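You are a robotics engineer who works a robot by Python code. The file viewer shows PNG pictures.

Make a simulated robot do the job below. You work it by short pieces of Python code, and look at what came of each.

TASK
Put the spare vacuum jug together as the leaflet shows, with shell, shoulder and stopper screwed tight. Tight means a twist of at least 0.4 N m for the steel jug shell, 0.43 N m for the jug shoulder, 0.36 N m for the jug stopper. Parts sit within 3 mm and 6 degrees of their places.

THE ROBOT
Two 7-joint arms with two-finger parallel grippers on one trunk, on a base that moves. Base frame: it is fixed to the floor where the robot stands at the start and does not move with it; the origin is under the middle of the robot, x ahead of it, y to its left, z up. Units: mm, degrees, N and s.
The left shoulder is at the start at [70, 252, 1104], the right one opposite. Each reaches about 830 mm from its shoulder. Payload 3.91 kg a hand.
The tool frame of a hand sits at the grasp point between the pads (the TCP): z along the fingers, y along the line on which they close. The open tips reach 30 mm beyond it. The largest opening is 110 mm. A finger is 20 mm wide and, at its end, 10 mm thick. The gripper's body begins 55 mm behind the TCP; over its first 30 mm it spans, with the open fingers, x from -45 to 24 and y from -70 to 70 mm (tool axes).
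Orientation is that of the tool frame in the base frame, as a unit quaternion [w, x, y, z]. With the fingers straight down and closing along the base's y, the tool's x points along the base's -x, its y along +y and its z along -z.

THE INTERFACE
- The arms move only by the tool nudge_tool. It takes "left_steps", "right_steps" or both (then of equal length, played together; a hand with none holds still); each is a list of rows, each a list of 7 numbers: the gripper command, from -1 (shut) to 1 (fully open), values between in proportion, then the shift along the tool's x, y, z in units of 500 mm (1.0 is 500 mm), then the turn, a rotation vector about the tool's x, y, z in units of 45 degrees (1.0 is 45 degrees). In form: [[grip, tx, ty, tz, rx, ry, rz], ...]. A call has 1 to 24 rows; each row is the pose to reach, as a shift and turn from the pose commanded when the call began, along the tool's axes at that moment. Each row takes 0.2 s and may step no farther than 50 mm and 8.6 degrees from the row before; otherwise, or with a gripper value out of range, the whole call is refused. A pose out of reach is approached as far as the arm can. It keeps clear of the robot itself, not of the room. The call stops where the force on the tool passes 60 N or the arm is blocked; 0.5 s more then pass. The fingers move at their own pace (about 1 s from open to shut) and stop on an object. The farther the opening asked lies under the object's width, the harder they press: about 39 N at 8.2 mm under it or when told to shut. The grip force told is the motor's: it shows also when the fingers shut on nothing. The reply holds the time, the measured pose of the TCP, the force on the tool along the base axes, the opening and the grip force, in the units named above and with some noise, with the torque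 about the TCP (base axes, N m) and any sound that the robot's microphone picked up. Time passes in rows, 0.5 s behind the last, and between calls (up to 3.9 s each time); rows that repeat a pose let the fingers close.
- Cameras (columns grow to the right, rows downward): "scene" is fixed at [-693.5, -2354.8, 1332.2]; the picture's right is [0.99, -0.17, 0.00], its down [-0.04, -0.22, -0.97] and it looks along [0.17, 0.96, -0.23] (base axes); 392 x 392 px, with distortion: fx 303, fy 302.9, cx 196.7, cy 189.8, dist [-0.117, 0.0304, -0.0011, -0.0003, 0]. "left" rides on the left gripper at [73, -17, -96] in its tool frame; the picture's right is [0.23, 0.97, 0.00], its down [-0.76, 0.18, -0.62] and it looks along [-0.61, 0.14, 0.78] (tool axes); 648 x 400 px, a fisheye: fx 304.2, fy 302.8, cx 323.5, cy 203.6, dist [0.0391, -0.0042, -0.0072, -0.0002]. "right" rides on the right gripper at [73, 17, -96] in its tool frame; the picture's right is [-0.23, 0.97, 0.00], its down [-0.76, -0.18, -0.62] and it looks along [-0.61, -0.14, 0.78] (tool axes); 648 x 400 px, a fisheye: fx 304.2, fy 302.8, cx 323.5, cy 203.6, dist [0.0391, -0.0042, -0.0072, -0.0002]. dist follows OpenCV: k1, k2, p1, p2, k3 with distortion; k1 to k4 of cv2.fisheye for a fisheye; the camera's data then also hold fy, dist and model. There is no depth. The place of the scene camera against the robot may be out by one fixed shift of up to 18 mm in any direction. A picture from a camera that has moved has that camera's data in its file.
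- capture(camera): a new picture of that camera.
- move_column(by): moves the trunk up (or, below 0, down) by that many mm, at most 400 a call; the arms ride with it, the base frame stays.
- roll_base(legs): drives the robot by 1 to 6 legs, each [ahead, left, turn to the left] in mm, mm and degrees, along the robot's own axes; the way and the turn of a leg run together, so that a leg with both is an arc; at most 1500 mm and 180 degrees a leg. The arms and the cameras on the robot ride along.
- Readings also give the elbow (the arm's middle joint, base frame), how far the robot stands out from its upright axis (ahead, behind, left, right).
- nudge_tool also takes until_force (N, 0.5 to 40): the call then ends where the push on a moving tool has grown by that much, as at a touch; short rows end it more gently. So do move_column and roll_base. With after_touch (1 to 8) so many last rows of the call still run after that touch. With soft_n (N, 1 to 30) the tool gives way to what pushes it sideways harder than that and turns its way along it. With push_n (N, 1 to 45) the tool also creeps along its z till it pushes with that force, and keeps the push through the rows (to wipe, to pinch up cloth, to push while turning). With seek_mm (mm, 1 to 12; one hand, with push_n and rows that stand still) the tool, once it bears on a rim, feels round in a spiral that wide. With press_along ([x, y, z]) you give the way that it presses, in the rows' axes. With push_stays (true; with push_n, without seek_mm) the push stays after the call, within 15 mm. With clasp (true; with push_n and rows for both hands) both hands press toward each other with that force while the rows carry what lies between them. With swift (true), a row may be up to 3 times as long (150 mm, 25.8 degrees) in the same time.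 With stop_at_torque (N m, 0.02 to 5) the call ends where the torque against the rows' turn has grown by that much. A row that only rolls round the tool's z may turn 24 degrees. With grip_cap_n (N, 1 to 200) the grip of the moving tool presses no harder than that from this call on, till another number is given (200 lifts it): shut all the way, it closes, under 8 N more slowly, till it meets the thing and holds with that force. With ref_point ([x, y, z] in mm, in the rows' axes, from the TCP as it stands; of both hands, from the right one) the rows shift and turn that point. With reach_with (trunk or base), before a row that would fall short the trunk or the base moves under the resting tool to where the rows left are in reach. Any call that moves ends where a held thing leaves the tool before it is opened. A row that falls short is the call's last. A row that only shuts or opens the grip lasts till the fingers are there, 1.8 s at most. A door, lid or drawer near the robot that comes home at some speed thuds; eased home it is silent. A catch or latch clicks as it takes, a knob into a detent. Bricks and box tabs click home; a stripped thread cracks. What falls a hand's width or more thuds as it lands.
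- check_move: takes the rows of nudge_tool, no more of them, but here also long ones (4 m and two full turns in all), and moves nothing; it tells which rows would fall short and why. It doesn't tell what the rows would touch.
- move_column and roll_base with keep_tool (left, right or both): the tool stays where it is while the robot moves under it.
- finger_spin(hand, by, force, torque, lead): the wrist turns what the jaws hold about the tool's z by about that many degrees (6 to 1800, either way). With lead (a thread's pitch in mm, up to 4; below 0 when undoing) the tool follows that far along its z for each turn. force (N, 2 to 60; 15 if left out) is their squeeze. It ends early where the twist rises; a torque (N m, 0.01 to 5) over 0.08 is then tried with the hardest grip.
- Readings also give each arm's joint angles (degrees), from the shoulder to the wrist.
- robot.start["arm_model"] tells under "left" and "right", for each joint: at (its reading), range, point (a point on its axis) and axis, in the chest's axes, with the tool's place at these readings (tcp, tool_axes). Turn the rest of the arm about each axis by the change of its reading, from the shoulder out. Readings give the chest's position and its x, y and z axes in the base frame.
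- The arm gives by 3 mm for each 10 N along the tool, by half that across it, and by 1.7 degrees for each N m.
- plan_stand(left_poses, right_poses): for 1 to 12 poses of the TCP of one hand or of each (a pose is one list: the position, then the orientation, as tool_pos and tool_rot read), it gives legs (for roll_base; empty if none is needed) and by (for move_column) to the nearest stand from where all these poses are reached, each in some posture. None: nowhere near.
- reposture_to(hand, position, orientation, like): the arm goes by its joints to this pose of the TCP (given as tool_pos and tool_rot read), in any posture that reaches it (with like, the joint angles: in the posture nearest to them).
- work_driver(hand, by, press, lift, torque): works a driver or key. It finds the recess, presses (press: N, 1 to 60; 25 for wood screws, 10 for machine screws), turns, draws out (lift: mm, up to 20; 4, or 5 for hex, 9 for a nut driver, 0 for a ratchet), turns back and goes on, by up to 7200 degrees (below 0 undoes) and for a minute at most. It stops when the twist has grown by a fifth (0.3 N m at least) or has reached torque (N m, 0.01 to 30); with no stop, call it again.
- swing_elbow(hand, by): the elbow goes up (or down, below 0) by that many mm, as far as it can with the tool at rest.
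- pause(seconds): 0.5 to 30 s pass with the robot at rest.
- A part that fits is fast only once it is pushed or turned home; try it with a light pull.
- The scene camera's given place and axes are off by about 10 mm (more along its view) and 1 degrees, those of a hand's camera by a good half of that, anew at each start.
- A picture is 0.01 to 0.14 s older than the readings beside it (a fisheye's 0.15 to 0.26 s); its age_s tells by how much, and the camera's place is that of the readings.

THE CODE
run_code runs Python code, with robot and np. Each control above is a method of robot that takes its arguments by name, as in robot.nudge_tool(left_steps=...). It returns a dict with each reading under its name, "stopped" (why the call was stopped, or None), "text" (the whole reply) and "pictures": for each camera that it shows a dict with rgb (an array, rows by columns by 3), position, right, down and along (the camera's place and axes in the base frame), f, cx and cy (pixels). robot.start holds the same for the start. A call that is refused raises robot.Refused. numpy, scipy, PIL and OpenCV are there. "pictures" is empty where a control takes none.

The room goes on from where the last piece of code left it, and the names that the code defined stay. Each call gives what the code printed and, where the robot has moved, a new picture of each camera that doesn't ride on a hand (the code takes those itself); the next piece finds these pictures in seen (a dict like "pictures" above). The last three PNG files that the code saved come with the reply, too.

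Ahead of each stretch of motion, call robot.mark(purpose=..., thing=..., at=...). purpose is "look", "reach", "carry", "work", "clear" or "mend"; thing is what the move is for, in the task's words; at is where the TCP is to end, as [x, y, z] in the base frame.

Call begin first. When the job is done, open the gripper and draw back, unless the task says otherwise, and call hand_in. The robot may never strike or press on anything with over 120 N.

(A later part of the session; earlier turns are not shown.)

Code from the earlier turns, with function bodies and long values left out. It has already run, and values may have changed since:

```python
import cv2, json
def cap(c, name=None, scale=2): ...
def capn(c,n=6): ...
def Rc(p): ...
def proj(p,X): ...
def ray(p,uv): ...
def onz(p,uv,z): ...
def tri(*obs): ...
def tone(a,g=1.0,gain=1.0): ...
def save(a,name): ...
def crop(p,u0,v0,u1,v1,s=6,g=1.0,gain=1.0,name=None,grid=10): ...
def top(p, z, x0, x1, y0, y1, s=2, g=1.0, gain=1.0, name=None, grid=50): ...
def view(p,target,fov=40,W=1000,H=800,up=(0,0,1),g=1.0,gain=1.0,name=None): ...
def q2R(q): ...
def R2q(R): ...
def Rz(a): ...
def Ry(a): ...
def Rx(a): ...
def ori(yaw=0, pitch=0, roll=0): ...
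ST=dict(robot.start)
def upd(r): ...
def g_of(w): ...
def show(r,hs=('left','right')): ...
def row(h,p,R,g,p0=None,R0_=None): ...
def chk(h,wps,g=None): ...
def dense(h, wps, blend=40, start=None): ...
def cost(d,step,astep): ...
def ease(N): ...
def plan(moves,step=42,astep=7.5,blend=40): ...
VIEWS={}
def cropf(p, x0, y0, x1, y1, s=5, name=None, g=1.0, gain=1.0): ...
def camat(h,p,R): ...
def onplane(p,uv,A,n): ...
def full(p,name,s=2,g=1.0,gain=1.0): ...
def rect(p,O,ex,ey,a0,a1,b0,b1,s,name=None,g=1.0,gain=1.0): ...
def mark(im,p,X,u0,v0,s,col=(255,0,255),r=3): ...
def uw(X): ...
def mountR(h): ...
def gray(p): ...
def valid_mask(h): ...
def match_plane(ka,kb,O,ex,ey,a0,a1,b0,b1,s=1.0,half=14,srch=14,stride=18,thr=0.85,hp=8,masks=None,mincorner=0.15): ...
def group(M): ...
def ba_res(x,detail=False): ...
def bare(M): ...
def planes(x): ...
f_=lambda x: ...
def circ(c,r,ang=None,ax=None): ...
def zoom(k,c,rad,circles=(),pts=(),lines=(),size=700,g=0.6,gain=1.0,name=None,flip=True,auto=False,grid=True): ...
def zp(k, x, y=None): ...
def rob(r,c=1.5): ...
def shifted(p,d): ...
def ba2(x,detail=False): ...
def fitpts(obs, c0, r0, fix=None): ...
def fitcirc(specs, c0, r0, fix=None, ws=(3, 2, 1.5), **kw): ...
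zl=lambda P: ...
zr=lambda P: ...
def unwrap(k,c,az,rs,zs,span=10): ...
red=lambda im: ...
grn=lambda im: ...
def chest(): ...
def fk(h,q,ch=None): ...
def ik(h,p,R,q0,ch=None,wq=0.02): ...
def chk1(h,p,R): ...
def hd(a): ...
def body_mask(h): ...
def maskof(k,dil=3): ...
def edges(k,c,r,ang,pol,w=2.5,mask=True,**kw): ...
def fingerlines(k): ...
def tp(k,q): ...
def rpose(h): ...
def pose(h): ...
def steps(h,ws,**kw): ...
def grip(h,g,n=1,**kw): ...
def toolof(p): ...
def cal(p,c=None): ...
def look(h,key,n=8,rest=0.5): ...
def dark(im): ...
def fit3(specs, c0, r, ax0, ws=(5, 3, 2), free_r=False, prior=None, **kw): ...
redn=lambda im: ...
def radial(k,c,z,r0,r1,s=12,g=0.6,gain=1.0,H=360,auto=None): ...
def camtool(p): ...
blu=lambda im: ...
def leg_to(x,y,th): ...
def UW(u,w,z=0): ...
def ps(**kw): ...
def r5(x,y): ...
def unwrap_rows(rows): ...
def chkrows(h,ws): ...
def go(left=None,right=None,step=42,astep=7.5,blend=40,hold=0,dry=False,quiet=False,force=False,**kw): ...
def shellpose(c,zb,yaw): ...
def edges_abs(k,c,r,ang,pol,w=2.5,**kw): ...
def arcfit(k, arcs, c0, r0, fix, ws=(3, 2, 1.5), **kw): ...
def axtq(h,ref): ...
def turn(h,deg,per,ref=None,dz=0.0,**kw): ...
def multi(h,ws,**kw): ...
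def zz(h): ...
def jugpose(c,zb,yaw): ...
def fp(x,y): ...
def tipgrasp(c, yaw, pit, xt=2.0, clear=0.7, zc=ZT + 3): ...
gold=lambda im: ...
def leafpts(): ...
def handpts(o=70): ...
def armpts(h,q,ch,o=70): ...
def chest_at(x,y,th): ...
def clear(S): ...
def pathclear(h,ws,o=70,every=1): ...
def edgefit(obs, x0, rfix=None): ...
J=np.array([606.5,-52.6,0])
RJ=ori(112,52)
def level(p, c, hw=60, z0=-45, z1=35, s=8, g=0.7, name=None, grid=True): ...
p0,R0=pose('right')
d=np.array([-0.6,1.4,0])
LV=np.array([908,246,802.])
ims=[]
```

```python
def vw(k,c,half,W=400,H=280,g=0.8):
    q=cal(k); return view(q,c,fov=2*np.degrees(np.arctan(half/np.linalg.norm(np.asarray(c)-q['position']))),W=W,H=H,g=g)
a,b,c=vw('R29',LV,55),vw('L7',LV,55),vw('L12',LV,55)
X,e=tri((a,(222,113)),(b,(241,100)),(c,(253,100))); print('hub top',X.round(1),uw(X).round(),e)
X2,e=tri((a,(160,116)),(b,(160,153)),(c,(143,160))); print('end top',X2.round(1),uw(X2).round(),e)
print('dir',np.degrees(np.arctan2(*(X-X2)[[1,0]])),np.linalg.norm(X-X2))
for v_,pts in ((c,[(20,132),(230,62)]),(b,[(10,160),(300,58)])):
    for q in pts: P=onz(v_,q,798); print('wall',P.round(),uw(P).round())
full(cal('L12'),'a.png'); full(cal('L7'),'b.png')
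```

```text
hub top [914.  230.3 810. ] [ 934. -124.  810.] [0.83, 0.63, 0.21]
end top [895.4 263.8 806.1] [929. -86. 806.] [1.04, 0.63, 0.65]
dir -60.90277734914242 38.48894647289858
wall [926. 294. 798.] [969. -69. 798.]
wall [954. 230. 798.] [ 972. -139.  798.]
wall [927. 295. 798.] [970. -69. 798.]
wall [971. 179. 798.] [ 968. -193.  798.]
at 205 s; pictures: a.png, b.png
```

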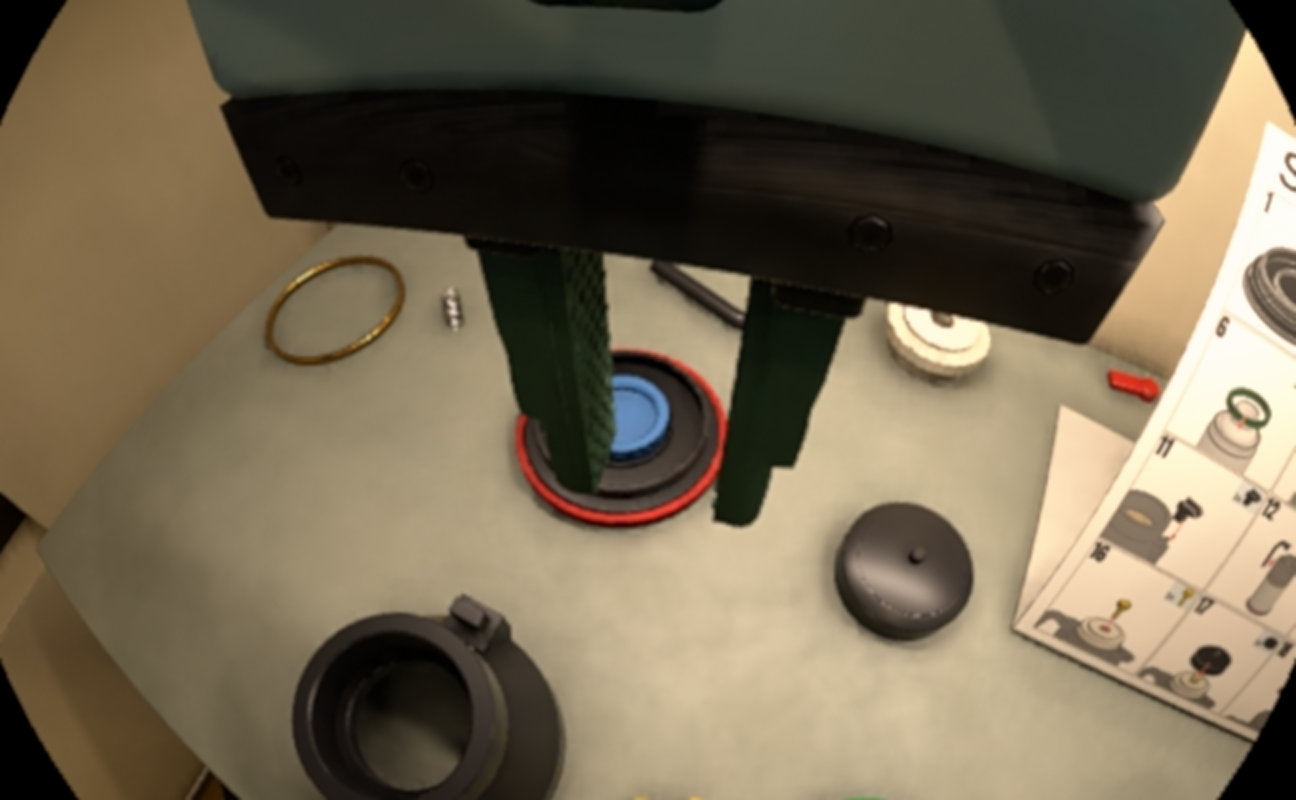

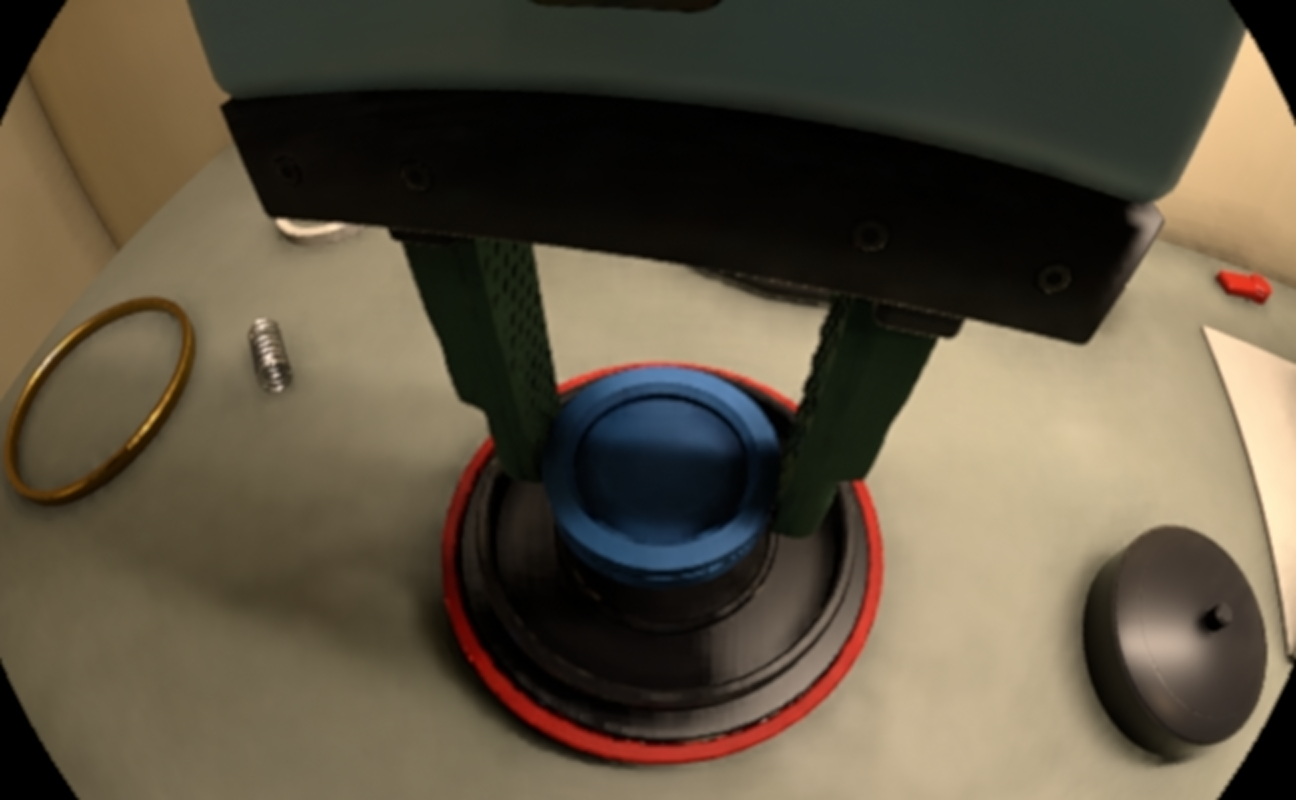

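```python
p0,R0=pose('right'); pl,Rl=pose('left')
robot.mark(purpose='clear',thing='ochre sleeve',at=(p0+[6,-14,20]).tolist())
r=go(right=[(p0+[1,-2,12],RJ,g_of(63)),(p0+[6,-14,20],RJ,g_of(63))],left=[(np.array([590.,175,1030]),ori(40,16),g_of(50))],blend=8)
robot.mark(purpose='reach',thing='brass trim ring',at=[425.,780.,830.])
leg=leg_to(138.9,-26.8,0.6); print(leg)
r=upd(robot.roll_base(legs=[leg],keep_tool='left')); show(r); print(ST['robot x, y, heading'])
look('left','L38'); look('right','R33',rest=0)
full(cal('L38'),'a.png'); full(cal('R33'),'b.png',g=0.7)
```

```text
t 205.9 stopped: None
  left [590.2, 175.4, 1028.5] z [0.207, 0.173, -0.963] yaw 39.6 F [-0.2, 0.2, -0.6] T [-0.01, 0.01, 0.01] open 49.8 gf 0.1 
     q [132.0, 17.4, -89.3, 94.8, 87.3, -90.8, 79.2] elb [299.1, 316.9, 1185.1]
  right [618.7, -79.2, 1047.3] z [-0.296, 0.729, -0.618] yaw 112.1 F [-0.8, -0.7, 0.0] T [-0.03, 0.0, 0.03] open 63.2 gf 0.0 
     q [118.4, 77.5, -78.1, 134.5, 115.6, -49.0, -22.3] elb [672.8, -523.0, 1115.8]
  >> left joints allow a turn about the tool's z of: [250.0, -90.0]
  >> right joints allow a turn about the tool's z of: [200.0, -150.0]
  >> stops so far: 2
[-0.9013550771178345, 162.44673475594257, -37.1]
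t 211.6 stopped: None
  left [588.0, 177.1, 1029.6] z [0.214, 0.177, -0.961] yaw 40.1 F [0.3, 0.3, -0.4] T [-0.02, 0.0, 0.03] open 49.8 gf 0.0 
     q [137.4, 42.6, -92.1, 120.2, 92.3, -99.2, 115.4] elb [447.9, 435.3, 1193.0]
  right [536.1, -206.6, 1047.5] z [0.197, 0.761, -0.618] yaw 75.3 F [0.2, -0.5, 0.5] T [0.01, 0.02, 0.02] open 63.2 gf 0.1 
     q [118.8, 77.5, -77.7, 134.5, 115.9, -49.3, -22.1] elb [315.2, -592.4, 1112.7]
  >> stops so far: 2
[132.1, -24.0, 0.9]
at 212 s; pictures: scene, a.png, b.png
```

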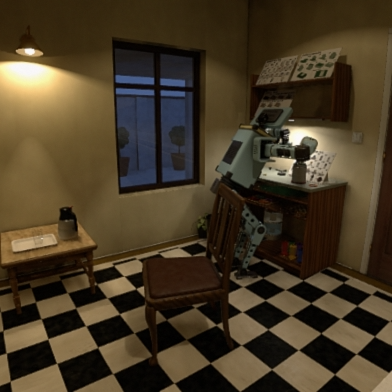

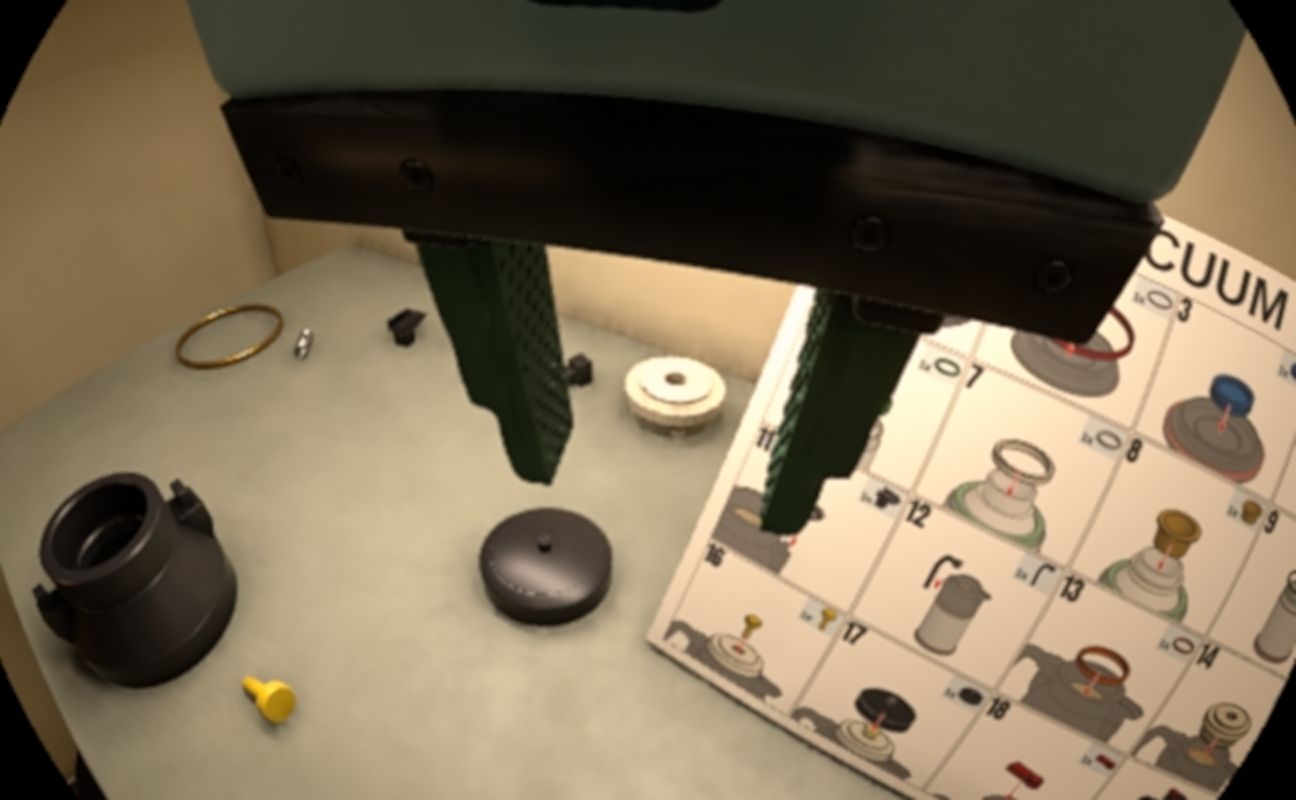

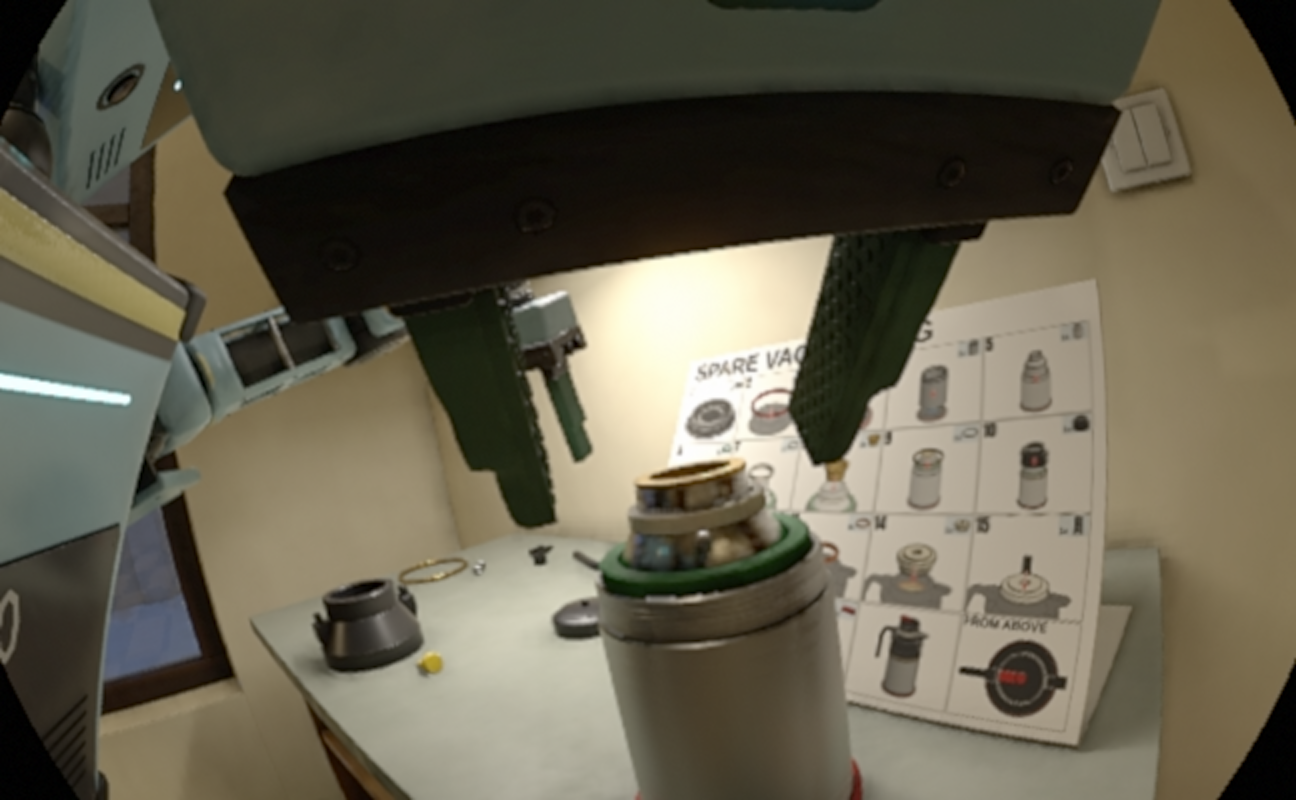

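```python
level(cal('R33'),J+[0,0,965],hw=70,z0=-50,z1=50,s=8,name='a.png')
GC=np.array([470,742,800.])
ims=[]
for k in ['L6','L10','L31','L7']:
    q=cal(k); ims.append(top(q,800,390,550,660,820,s=4,g=0.7,grid=20)); print(k,q['position'].round())
save(np.vstack([np.hstack(ims[:2]),np.hstack(ims[2:])]),'b.png')
```

```text
right = [ 0.9  -0.43  0.  ]
L6 [516. 770. 969.]
L10 [356. 727. 979.]
L31 [574. 656. 939.]
L7 [505. 446. 970.]
at 212 s; pictures: a.png, b.png
```

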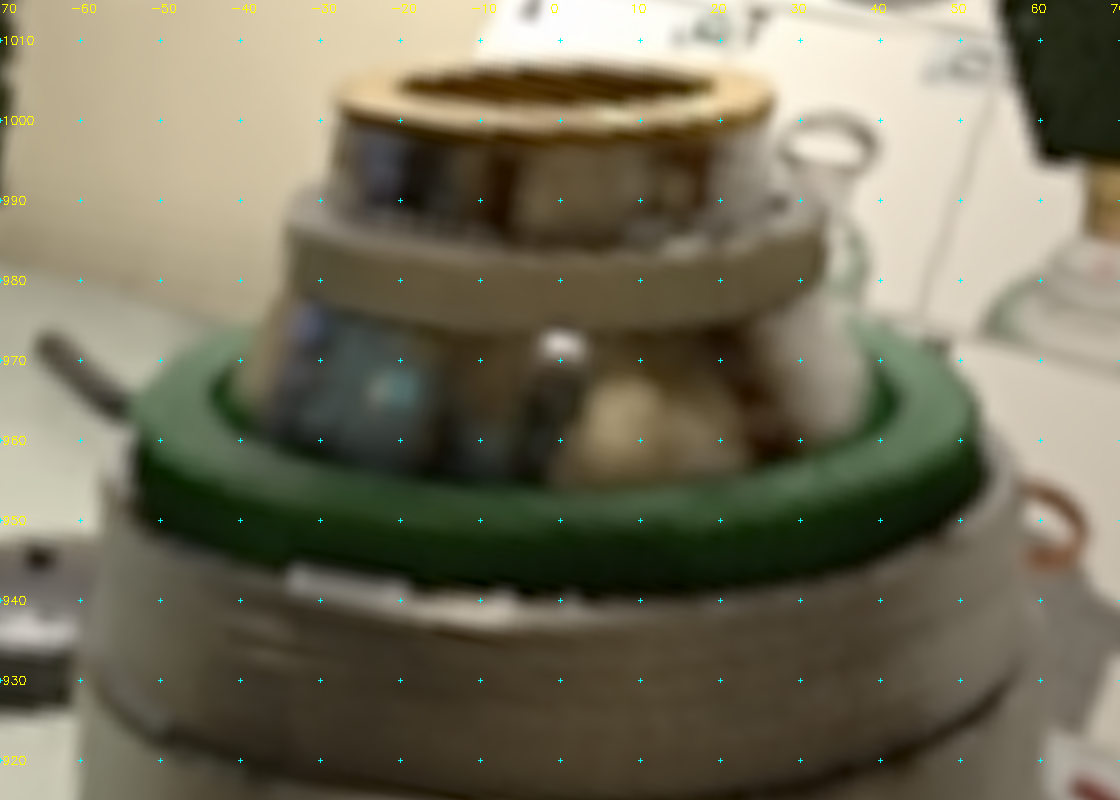

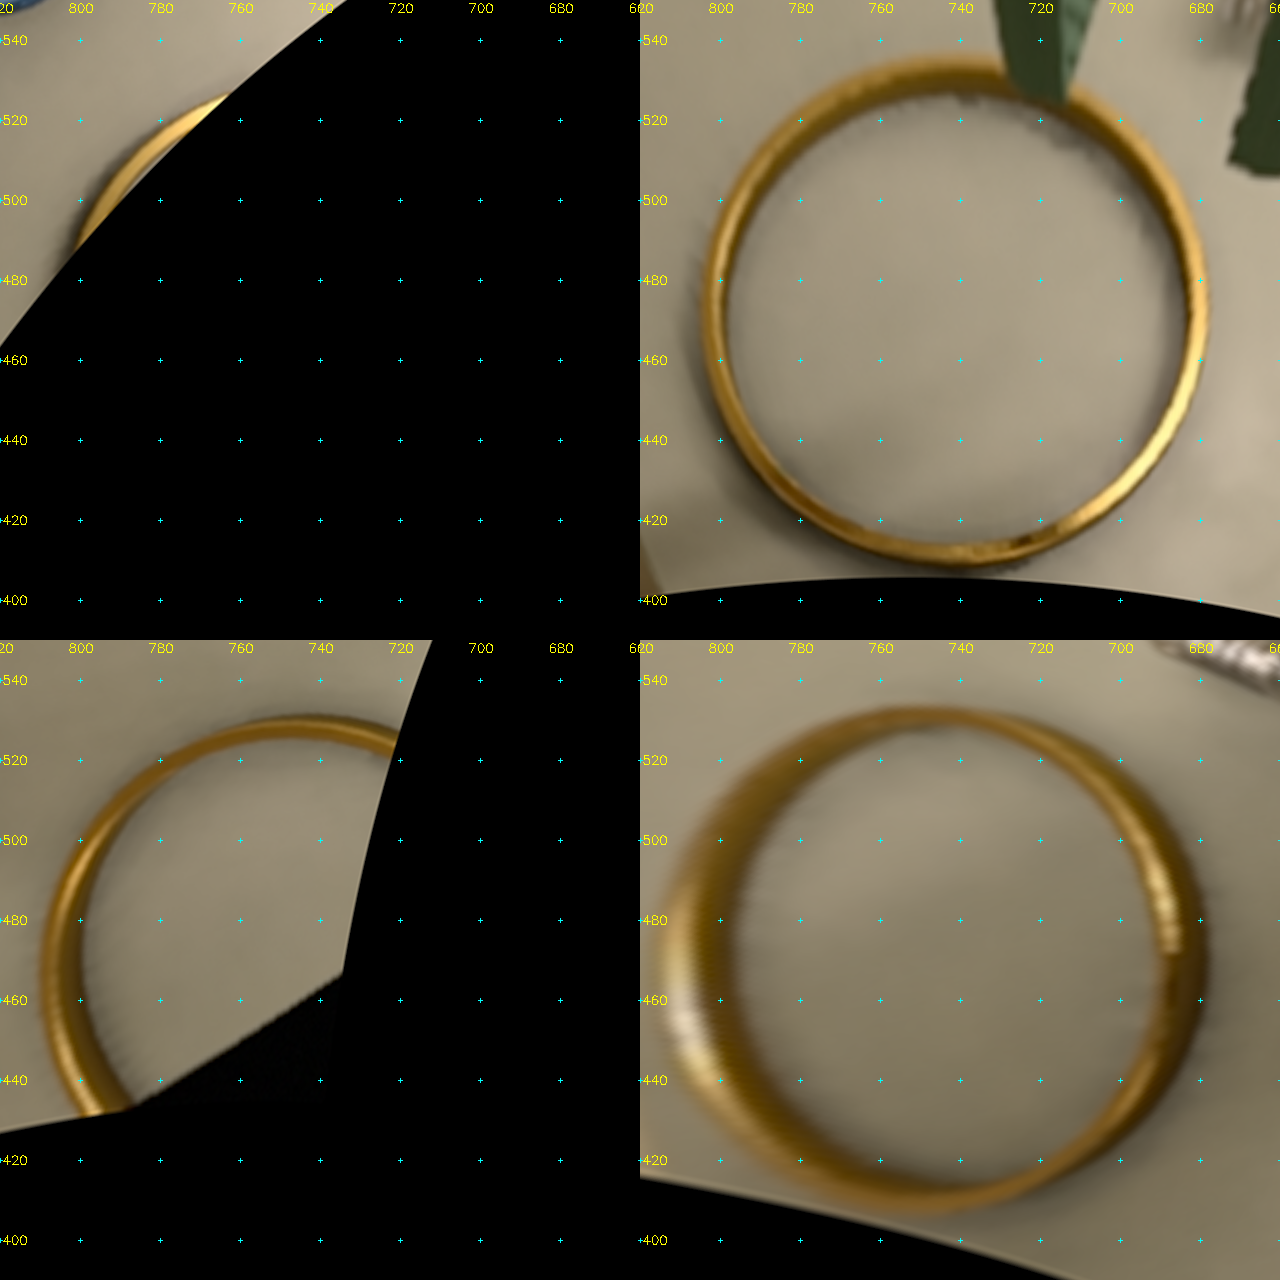

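```python
GC=np.array([470.5,741.5,800.]); RG=ori(72,0); gp=GC+60.2*RG[:,1]; gp[2]=829.5
ws=[(np.array([570.,480,930]),ori(50,10),g_of(30)),(gp+[25,-35,48],ori(68,2),g_of(24)),(gp+[0,0,22],RG,g_of(24))]
print(chkrows('left',ws+[(gp,RG),(gp+[0,0,30],RG),(np.array([560.,540,925]),ori(50,0)),(np.array([585.,130,1050]),ori(20,0)),(np.array([591.,5,1050]),ori(15,0)),(np.array([591.,5,997]),ori(15,0))]))
robot.mark(purpose='reach',thing='brass trim ring',at=gp.tolist())
r=go(left=ws)
look('left','L39'); full(cal('L39'),'a.png',g=0.8); top(cal('L39'),800,390,550,660,820,s=5,g=0.7,grid=20,name='b.png');
```

```text
every row is in reach
t 216.0 stopped: None
  left [412.8, 761.3, 850.8] z [-0.001, 0.002, -1.0] yaw 72.0 F [-0.2, 0.4, 0.2] T [0.0, 0.03, 0.01] open 24.1 gf 0.0 
     q [119.7, 96.5, -103.3, 62.5, 96.0, -78.6, 36.5] elb [186.0, 559.7, 1099.4]
  >> left joints allow a turn about the tool's z of: [200.0, -130.0]
  >> stops so far: 2
at 216 s; pictures: scene, a.png, b.png
```

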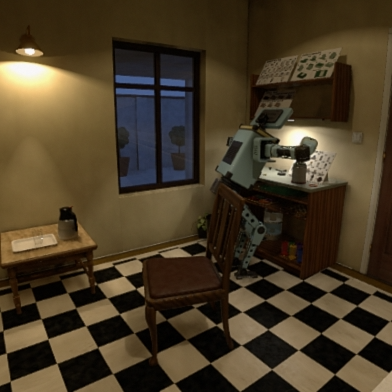

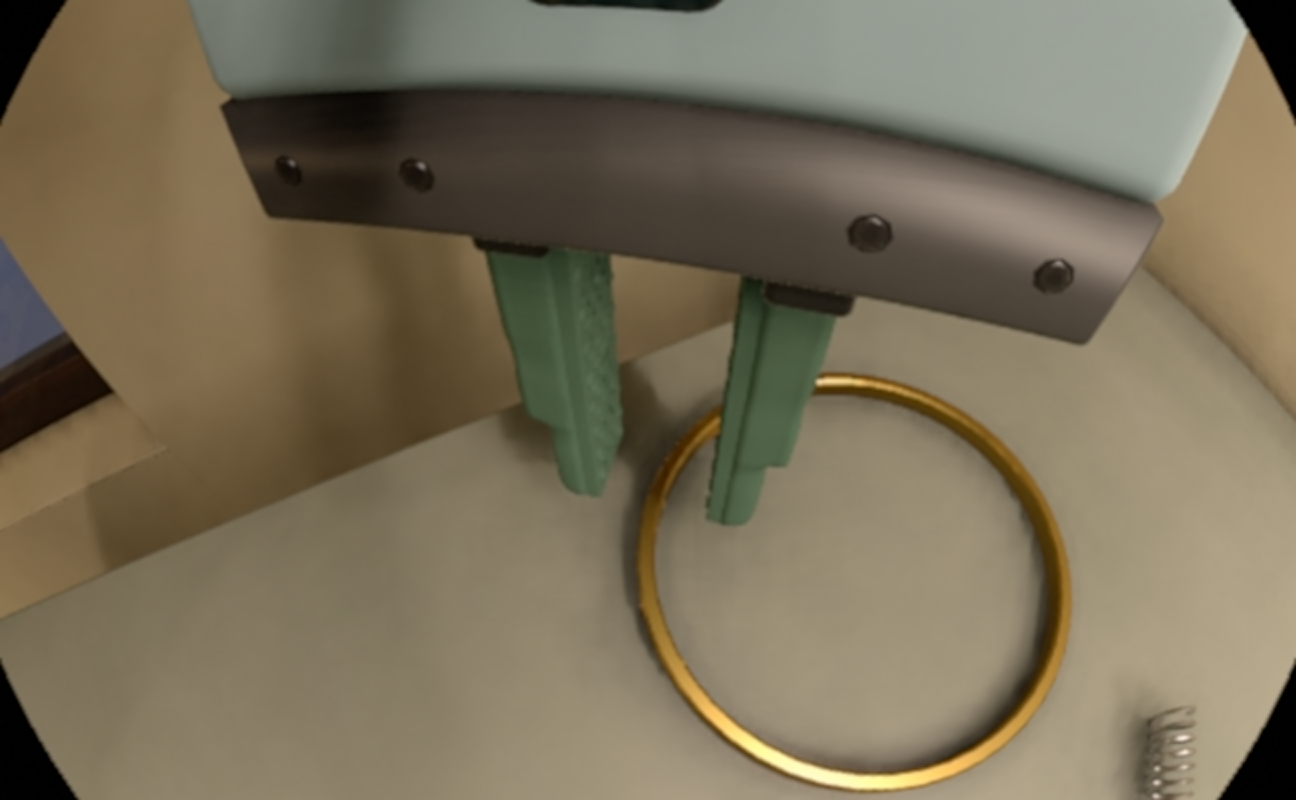

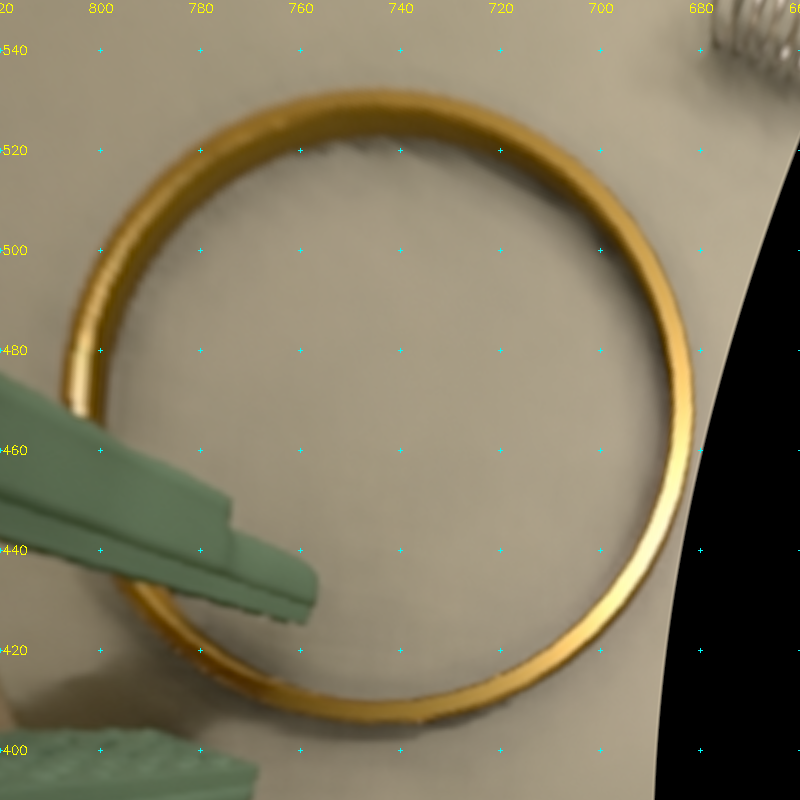

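```python
GC=np.array([467.5,743.3,800.]); gp=GC+59.6*RG[:,1]; gp[2]=829.5
g=g_of(16)
r=steps('left',[(gp+[0,0,10],RG,g),(gp+[0,0,4],RG,g),(gp+[0,0,2],RG,g),(gp+[0,0,0.5],RG,g),(gp+[0,0,-1],RG,g),(gp+[0,0,-2.5],RG,g),(gp+[0,0,-4],RG,g)],until_force=3)
```

```text
t 218.7 stopped: stopped in row 7 (left hand): the force on the tool changed by as much as was asked; the commanded pose now lies on the row's line, as far along as the tool got
  left [409.6, 760.4, 829.2] z [-0.001, 0.002, -1.0] yaw 72.0 F [0.5, 0.7, -0.1] T [-0.01, 0.0, -0.03] open 16.0 gf 0.0 
     q [117.4, 96.1, -105.9, 62.4, 98.6, -74.4, 36.2] elb [186.5, 559.4, 1096.8]
  >> left joints allow a turn about the tool's z of: [200.0, -130.0]
  >> stops so far: 2
  >> stopped in row 7 (left hand): the force on the tool changed by as much as was asked; the commanded pose now lies on the row's line, as far along as the tool got
at 219 s; pictures: scene
```

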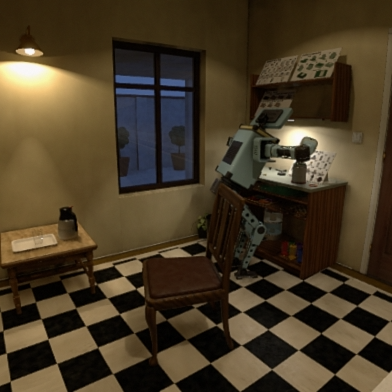

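```python
r=grip('left',-1)
p0,R0=pose('left')
robot.mark(purpose='carry',thing='brass trim ring',at=[591.,5.,1000.])
r=go(left=[(p0+[3,-5,22],RG,-1),(np.array([470.,690,890]),ori(62,0),-1)],step=30,blend=15)
look('left','L40'); full(cal('L40'),'a.png',g=0.8)
```

```text
t 219.2 stopped: None
  left [409.6, 760.4, 829.2] z [0.001, -0.002, -1.0] yaw 72.2 F [0.2, -0.1, -0.3] T [-0.01, 0.01, 0.0] open 3.6 gf 38.9 
     q [117.4, 96.1, -105.9, 62.5, 98.6, -74.4, 36.3] elb [186.5, 559.4, 1096.8]
  >> left joints allow a turn about the tool's z of: [200.0, -130.0]
  >> stops so far: 2
t 220.7 stopped: None
  left [469.1, 692.3, 892.0] z [-0.001, 0.002, -1.0] yaw 62.2 F [-0.2, 0.7, 0.2] T [0.03, 0.0, 0.02] open 3.6 gf 39.0 
     q [119.5, 95.8, -94.6, 77.6, 90.7, -85.8, 43.0] elb [193.1, 564.5, 1105.3]
  >> left joints allow a turn about the tool's z of: [210.0, -130.0]
  >> stops so far: 2
at 221 s; pictures: scene, a.png
```

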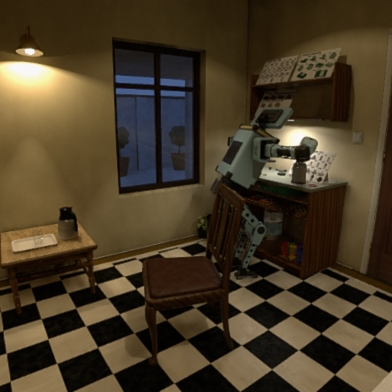

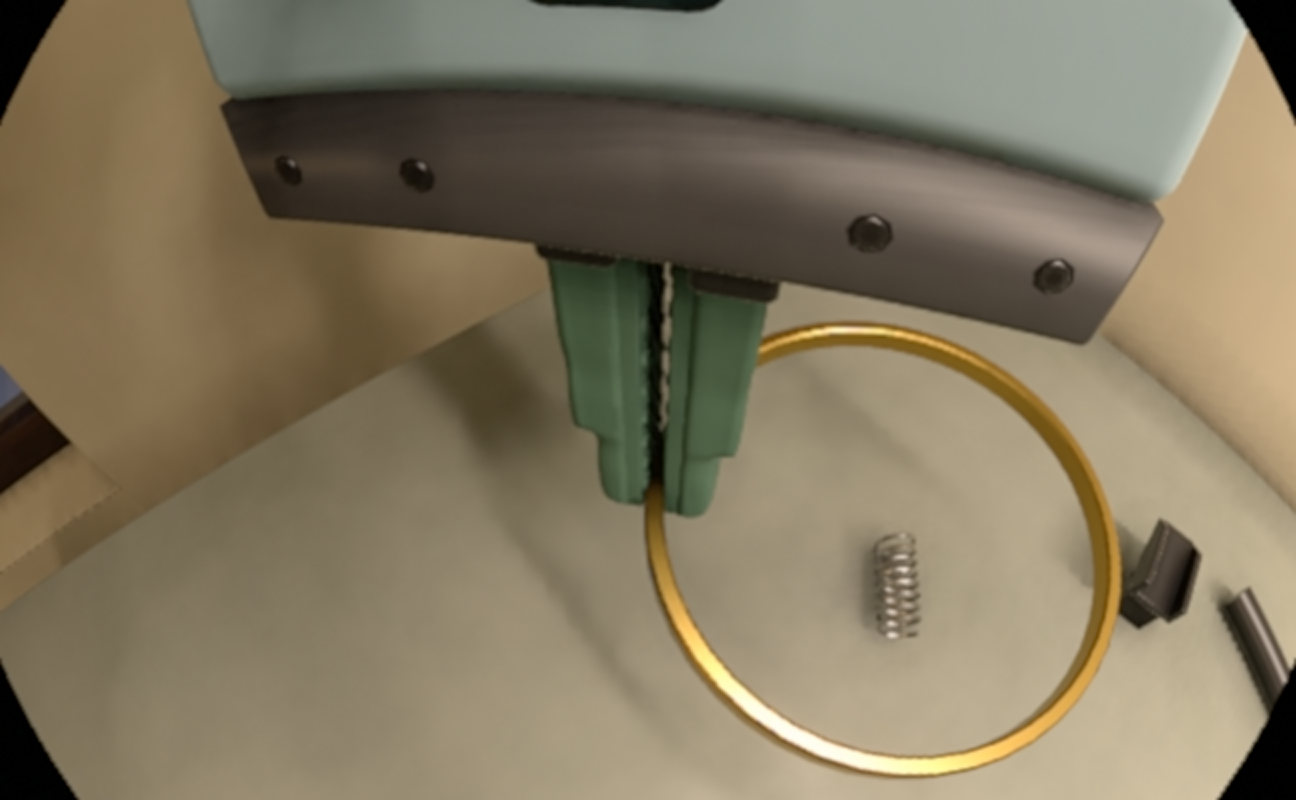

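```python
k='L40'; c=tp(k,[0,-59.6,28]); t,R=toolof(VIEWS[k])
zoom(k,c,80,circles=[(tp(k,[0,-59.6,25]),62),(tp(k,[0,-59.6,31]),57.3)],size=900,g=0.8,name='a.png')
top(cal(k),c[2],c[0]-75,c[0]+75,c[1]-75,c[1]+75,s=6,g=0.8,grid=10,name='b.png'); print(c)
```

```text
[521.83 664.75 863.58]
at 221 s; pictures: a.png, b.png
```

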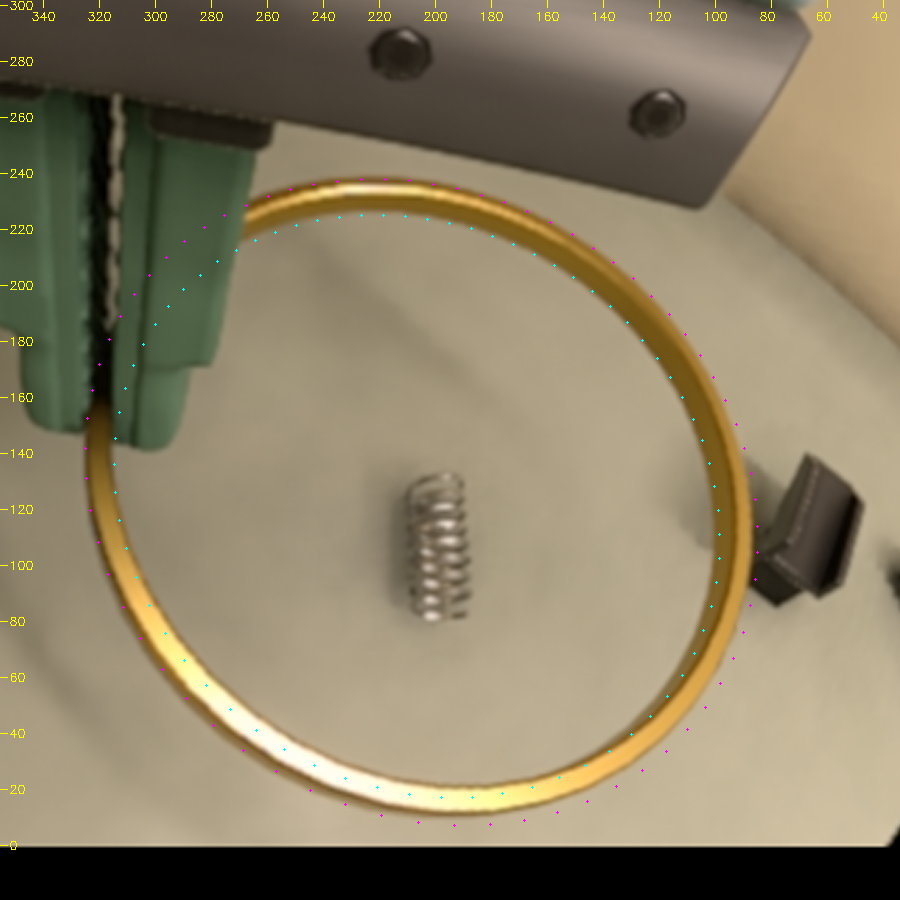

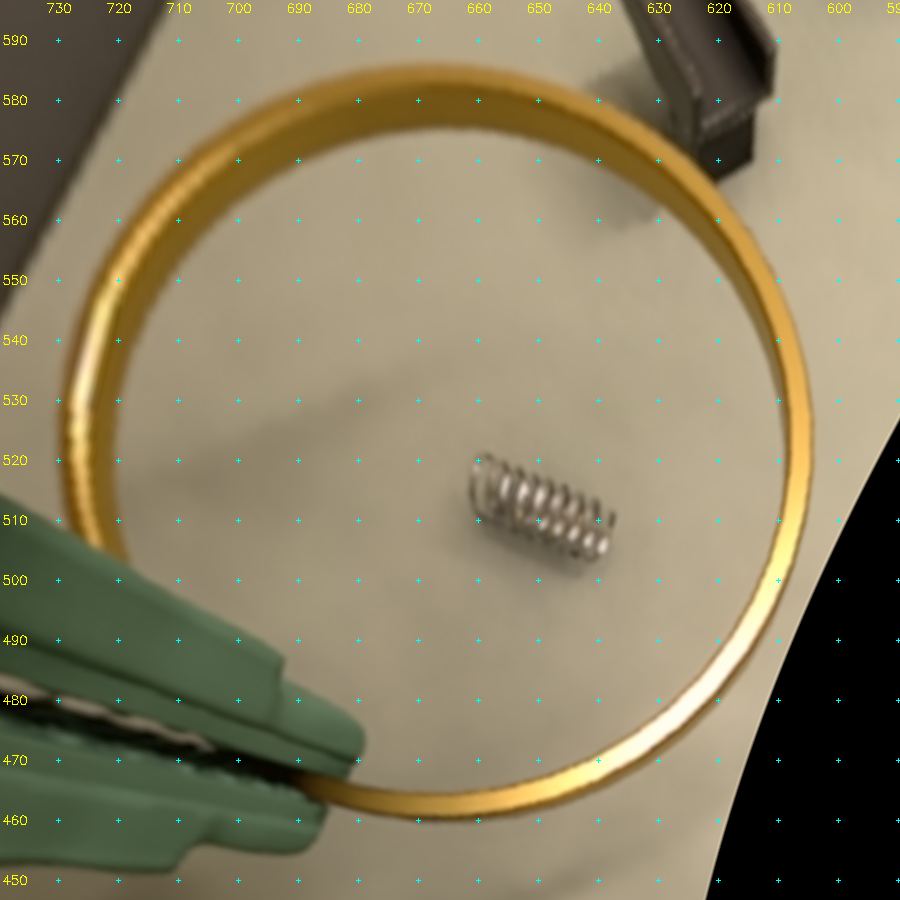

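```python
GIN=np.array([-1.2,-59.4,28.]); RP=ori(15,0,5)
ph=J+[0,0,976]-RP@GIN; print(ph)
ws=[(np.array([555.,520,925]),ori(48,0),-1),(np.array([575.,180,1052]),ori(22,0,2),-1),(ph+[0,0,50],RP,-1),(ph,RP,-1)]
robot.mark(purpose='carry',thing='brass trim ring',at=(ph-[0,0,12]).tolist())
r=go(left=ws,blend=20)
look('left','L41'); look('right','R34',rest=0); full(cal('L41'),'a.png',g=0.8); level(cal('R34'),J+[0,0,965],hw=75,z0=-50,z1=50,s=8,name='b.png');
```

```text
[ 590.66    1.89 1009.07]
t 225.6 stopped: None
  left [587.6, -0.6, 1011.5] z [-0.017, 0.082, -0.996] yaw 14.6 F [-0.4, -0.4, -1.3] T [0.01, 0.01, 0.0] open 3.6 gf 39.1 
     q [132.2, 13.9, -89.0, 97.0, 103.1, -97.3, 97.2] elb [520.5, 285.3, 1176.5]
  >> left joints allow a turn about the tool's z of: [270.0, -100.0]
  >> stops so far: 2
right = [ 0.9  -0.43  0.  ]
at 226 s; pictures: scene, a.png, b.png
```

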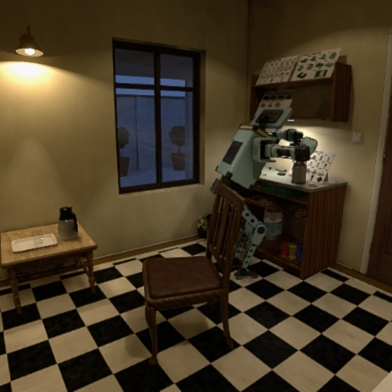

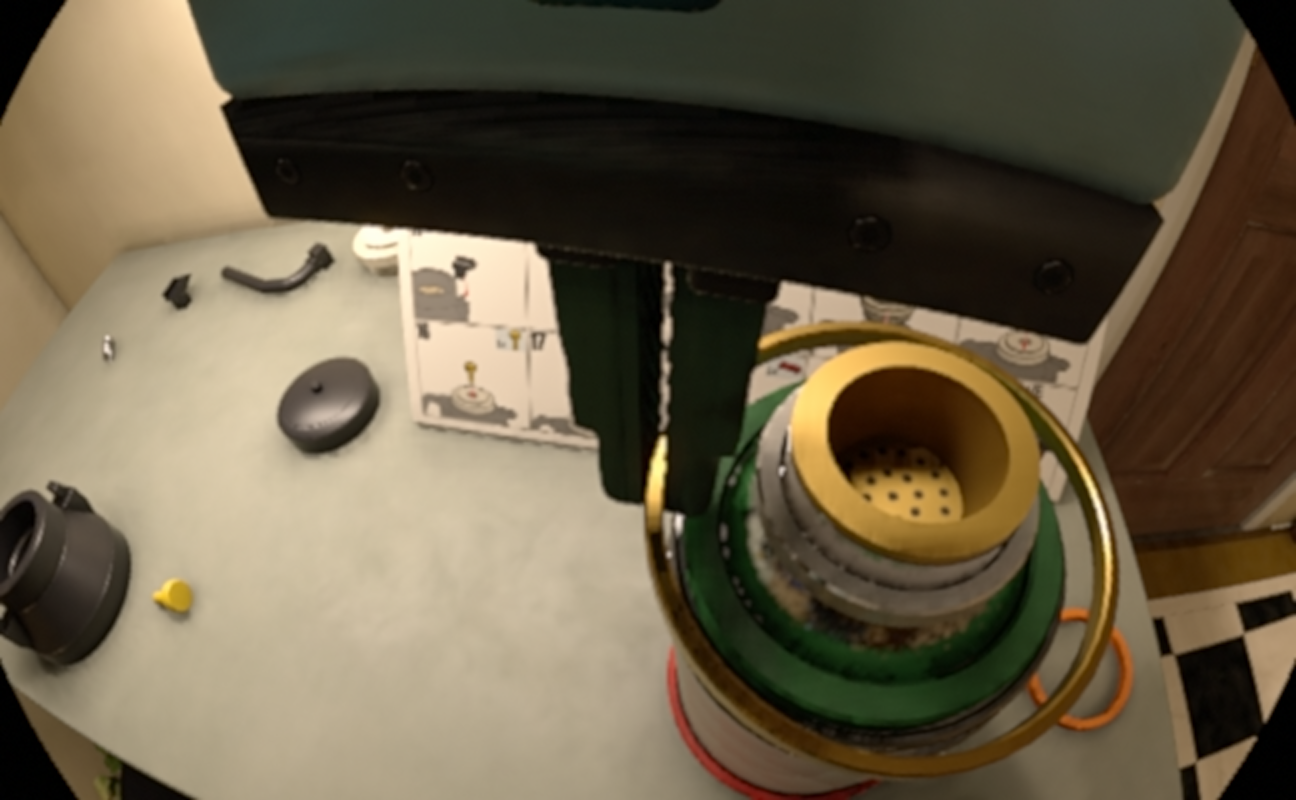

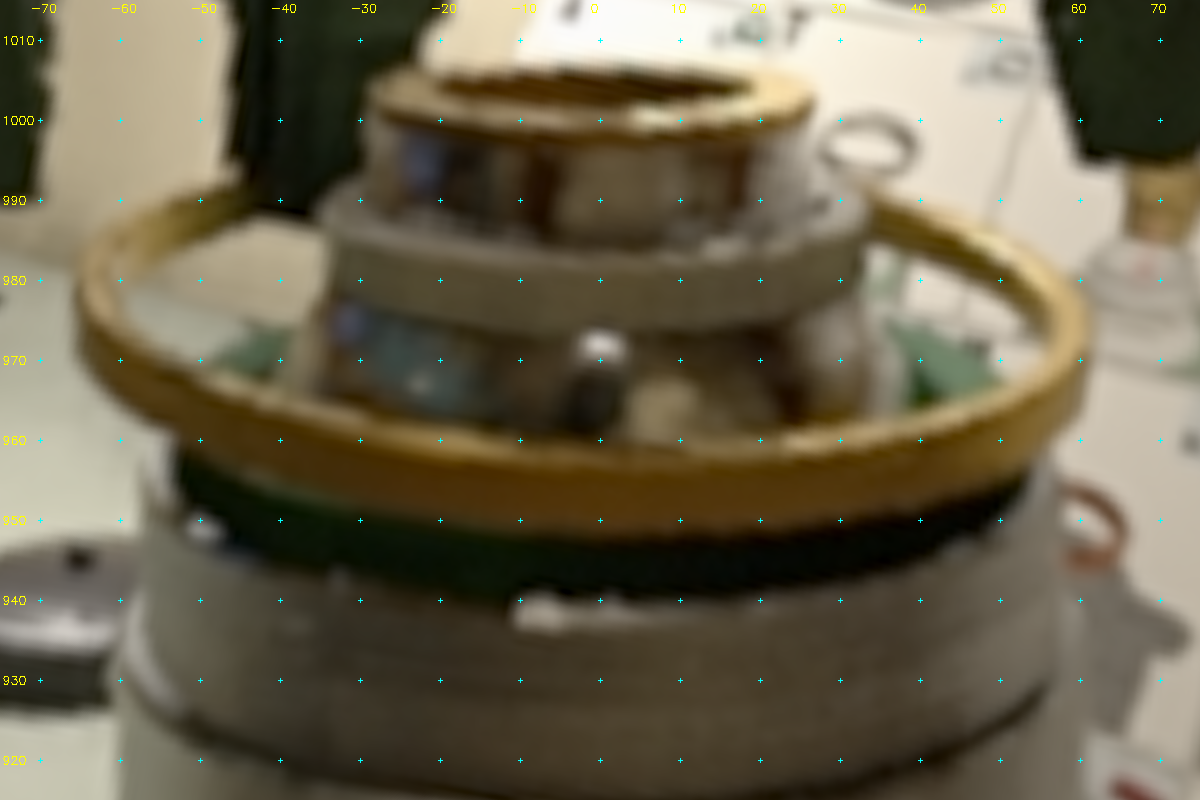

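```python
k='L41'; t,R=toolof(VIEWS[k]); gc=t+R@GIN; print('ring',gc)
zoom(k,J+[0,0,975],80,circles=[(J+[0,0,1003],27.4),(J+[0,0,965],52.2),(J+[0,0,957.6],55),(gc-3*R[:,2],62,-R[:,2]),(gc+3*R[:,2],57.3,-R[:,2])],size=1000,g=0.7,name='a.png')
for z in (1001,1003,1005): x=fitcirc([(k,(-180,180),1)],J+[0,0,z],27.4,fix={'z':z},chan=gold)
```

```text
ring [603.27 -54.84 978.74]
circle [ 607.02  -51.01 1001.     28.39] res 0.13 n [80]
circle [ 606.77  -52.42 1003.     27.92] res 0.29 n [54]
circle [ 606.54  -50.83 1005.     27.95] res 0.18 n [85]
at 226 s; pictures: a.png
```

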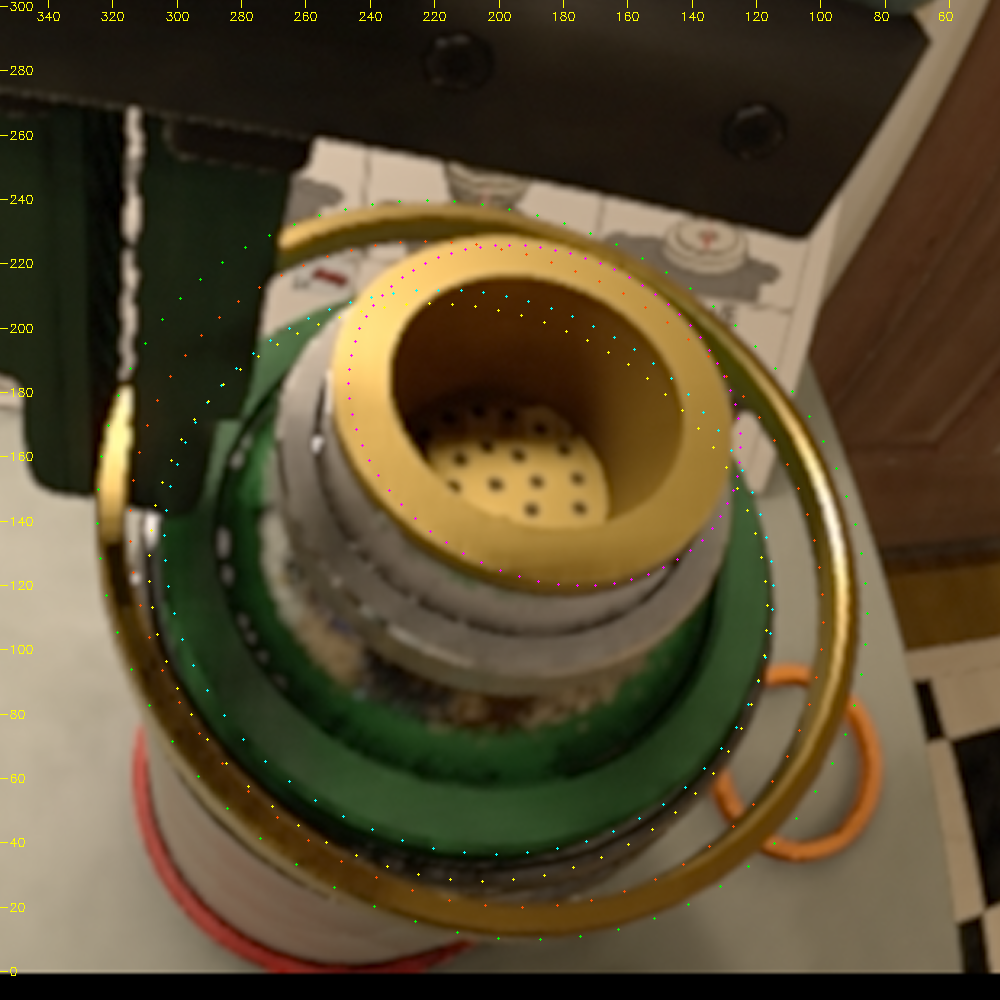

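```python
p0,R0=pose('left'); c0=p0+R0@GIN; RP=ori(14.6,0,7); c1=c0+[3.4,3.1,0]
r=steps('left',[(c1-[0,0,z]-RP@GIN,RP) for z in (2,7,11,13,15,17,19,21)],until_force=2.5)
look('left','L42'); look('right','R35',rest=0); level(cal('R35'),J+[0,0,965],hw=75,z0=-50,z1=50,s=8,name='b.png');
k='L42'; zoom(k,J+[0,0,970],80,size=900,g=0.7,name='a.png');
```

```text
t 227.9 stopped: stopped in row 7 (left hand): the force on the tool changed by as much as was asked; the commanded pose now lies on the row's line, as far along as the tool got
  left [592.1, 0.2, 998.6] z [-0.033, 0.116, -0.993] yaw 14.7 F [-0.3, -0.5, 0.1] T [0.03, 0.0, -0.04] open 3.6 gf 38.7 
     q [131.2, 12.7, -90.2, 95.2, 102.7, -98.3, 96.4] elb [524.9, 275.6, 1173.6]
  >> left joints allow a turn about the tool's z of: [270.0, -100.0]
  >> stops so far: 2
  >> stopped in row 7 (left hand): the force on the tool changed by as much as was asked; the commanded pose now lies on the row's line, as far along as the tool got
right = [ 0.9  -0.43  0.  ]
at 228 s; pictures: scene, b.png, a.png
```

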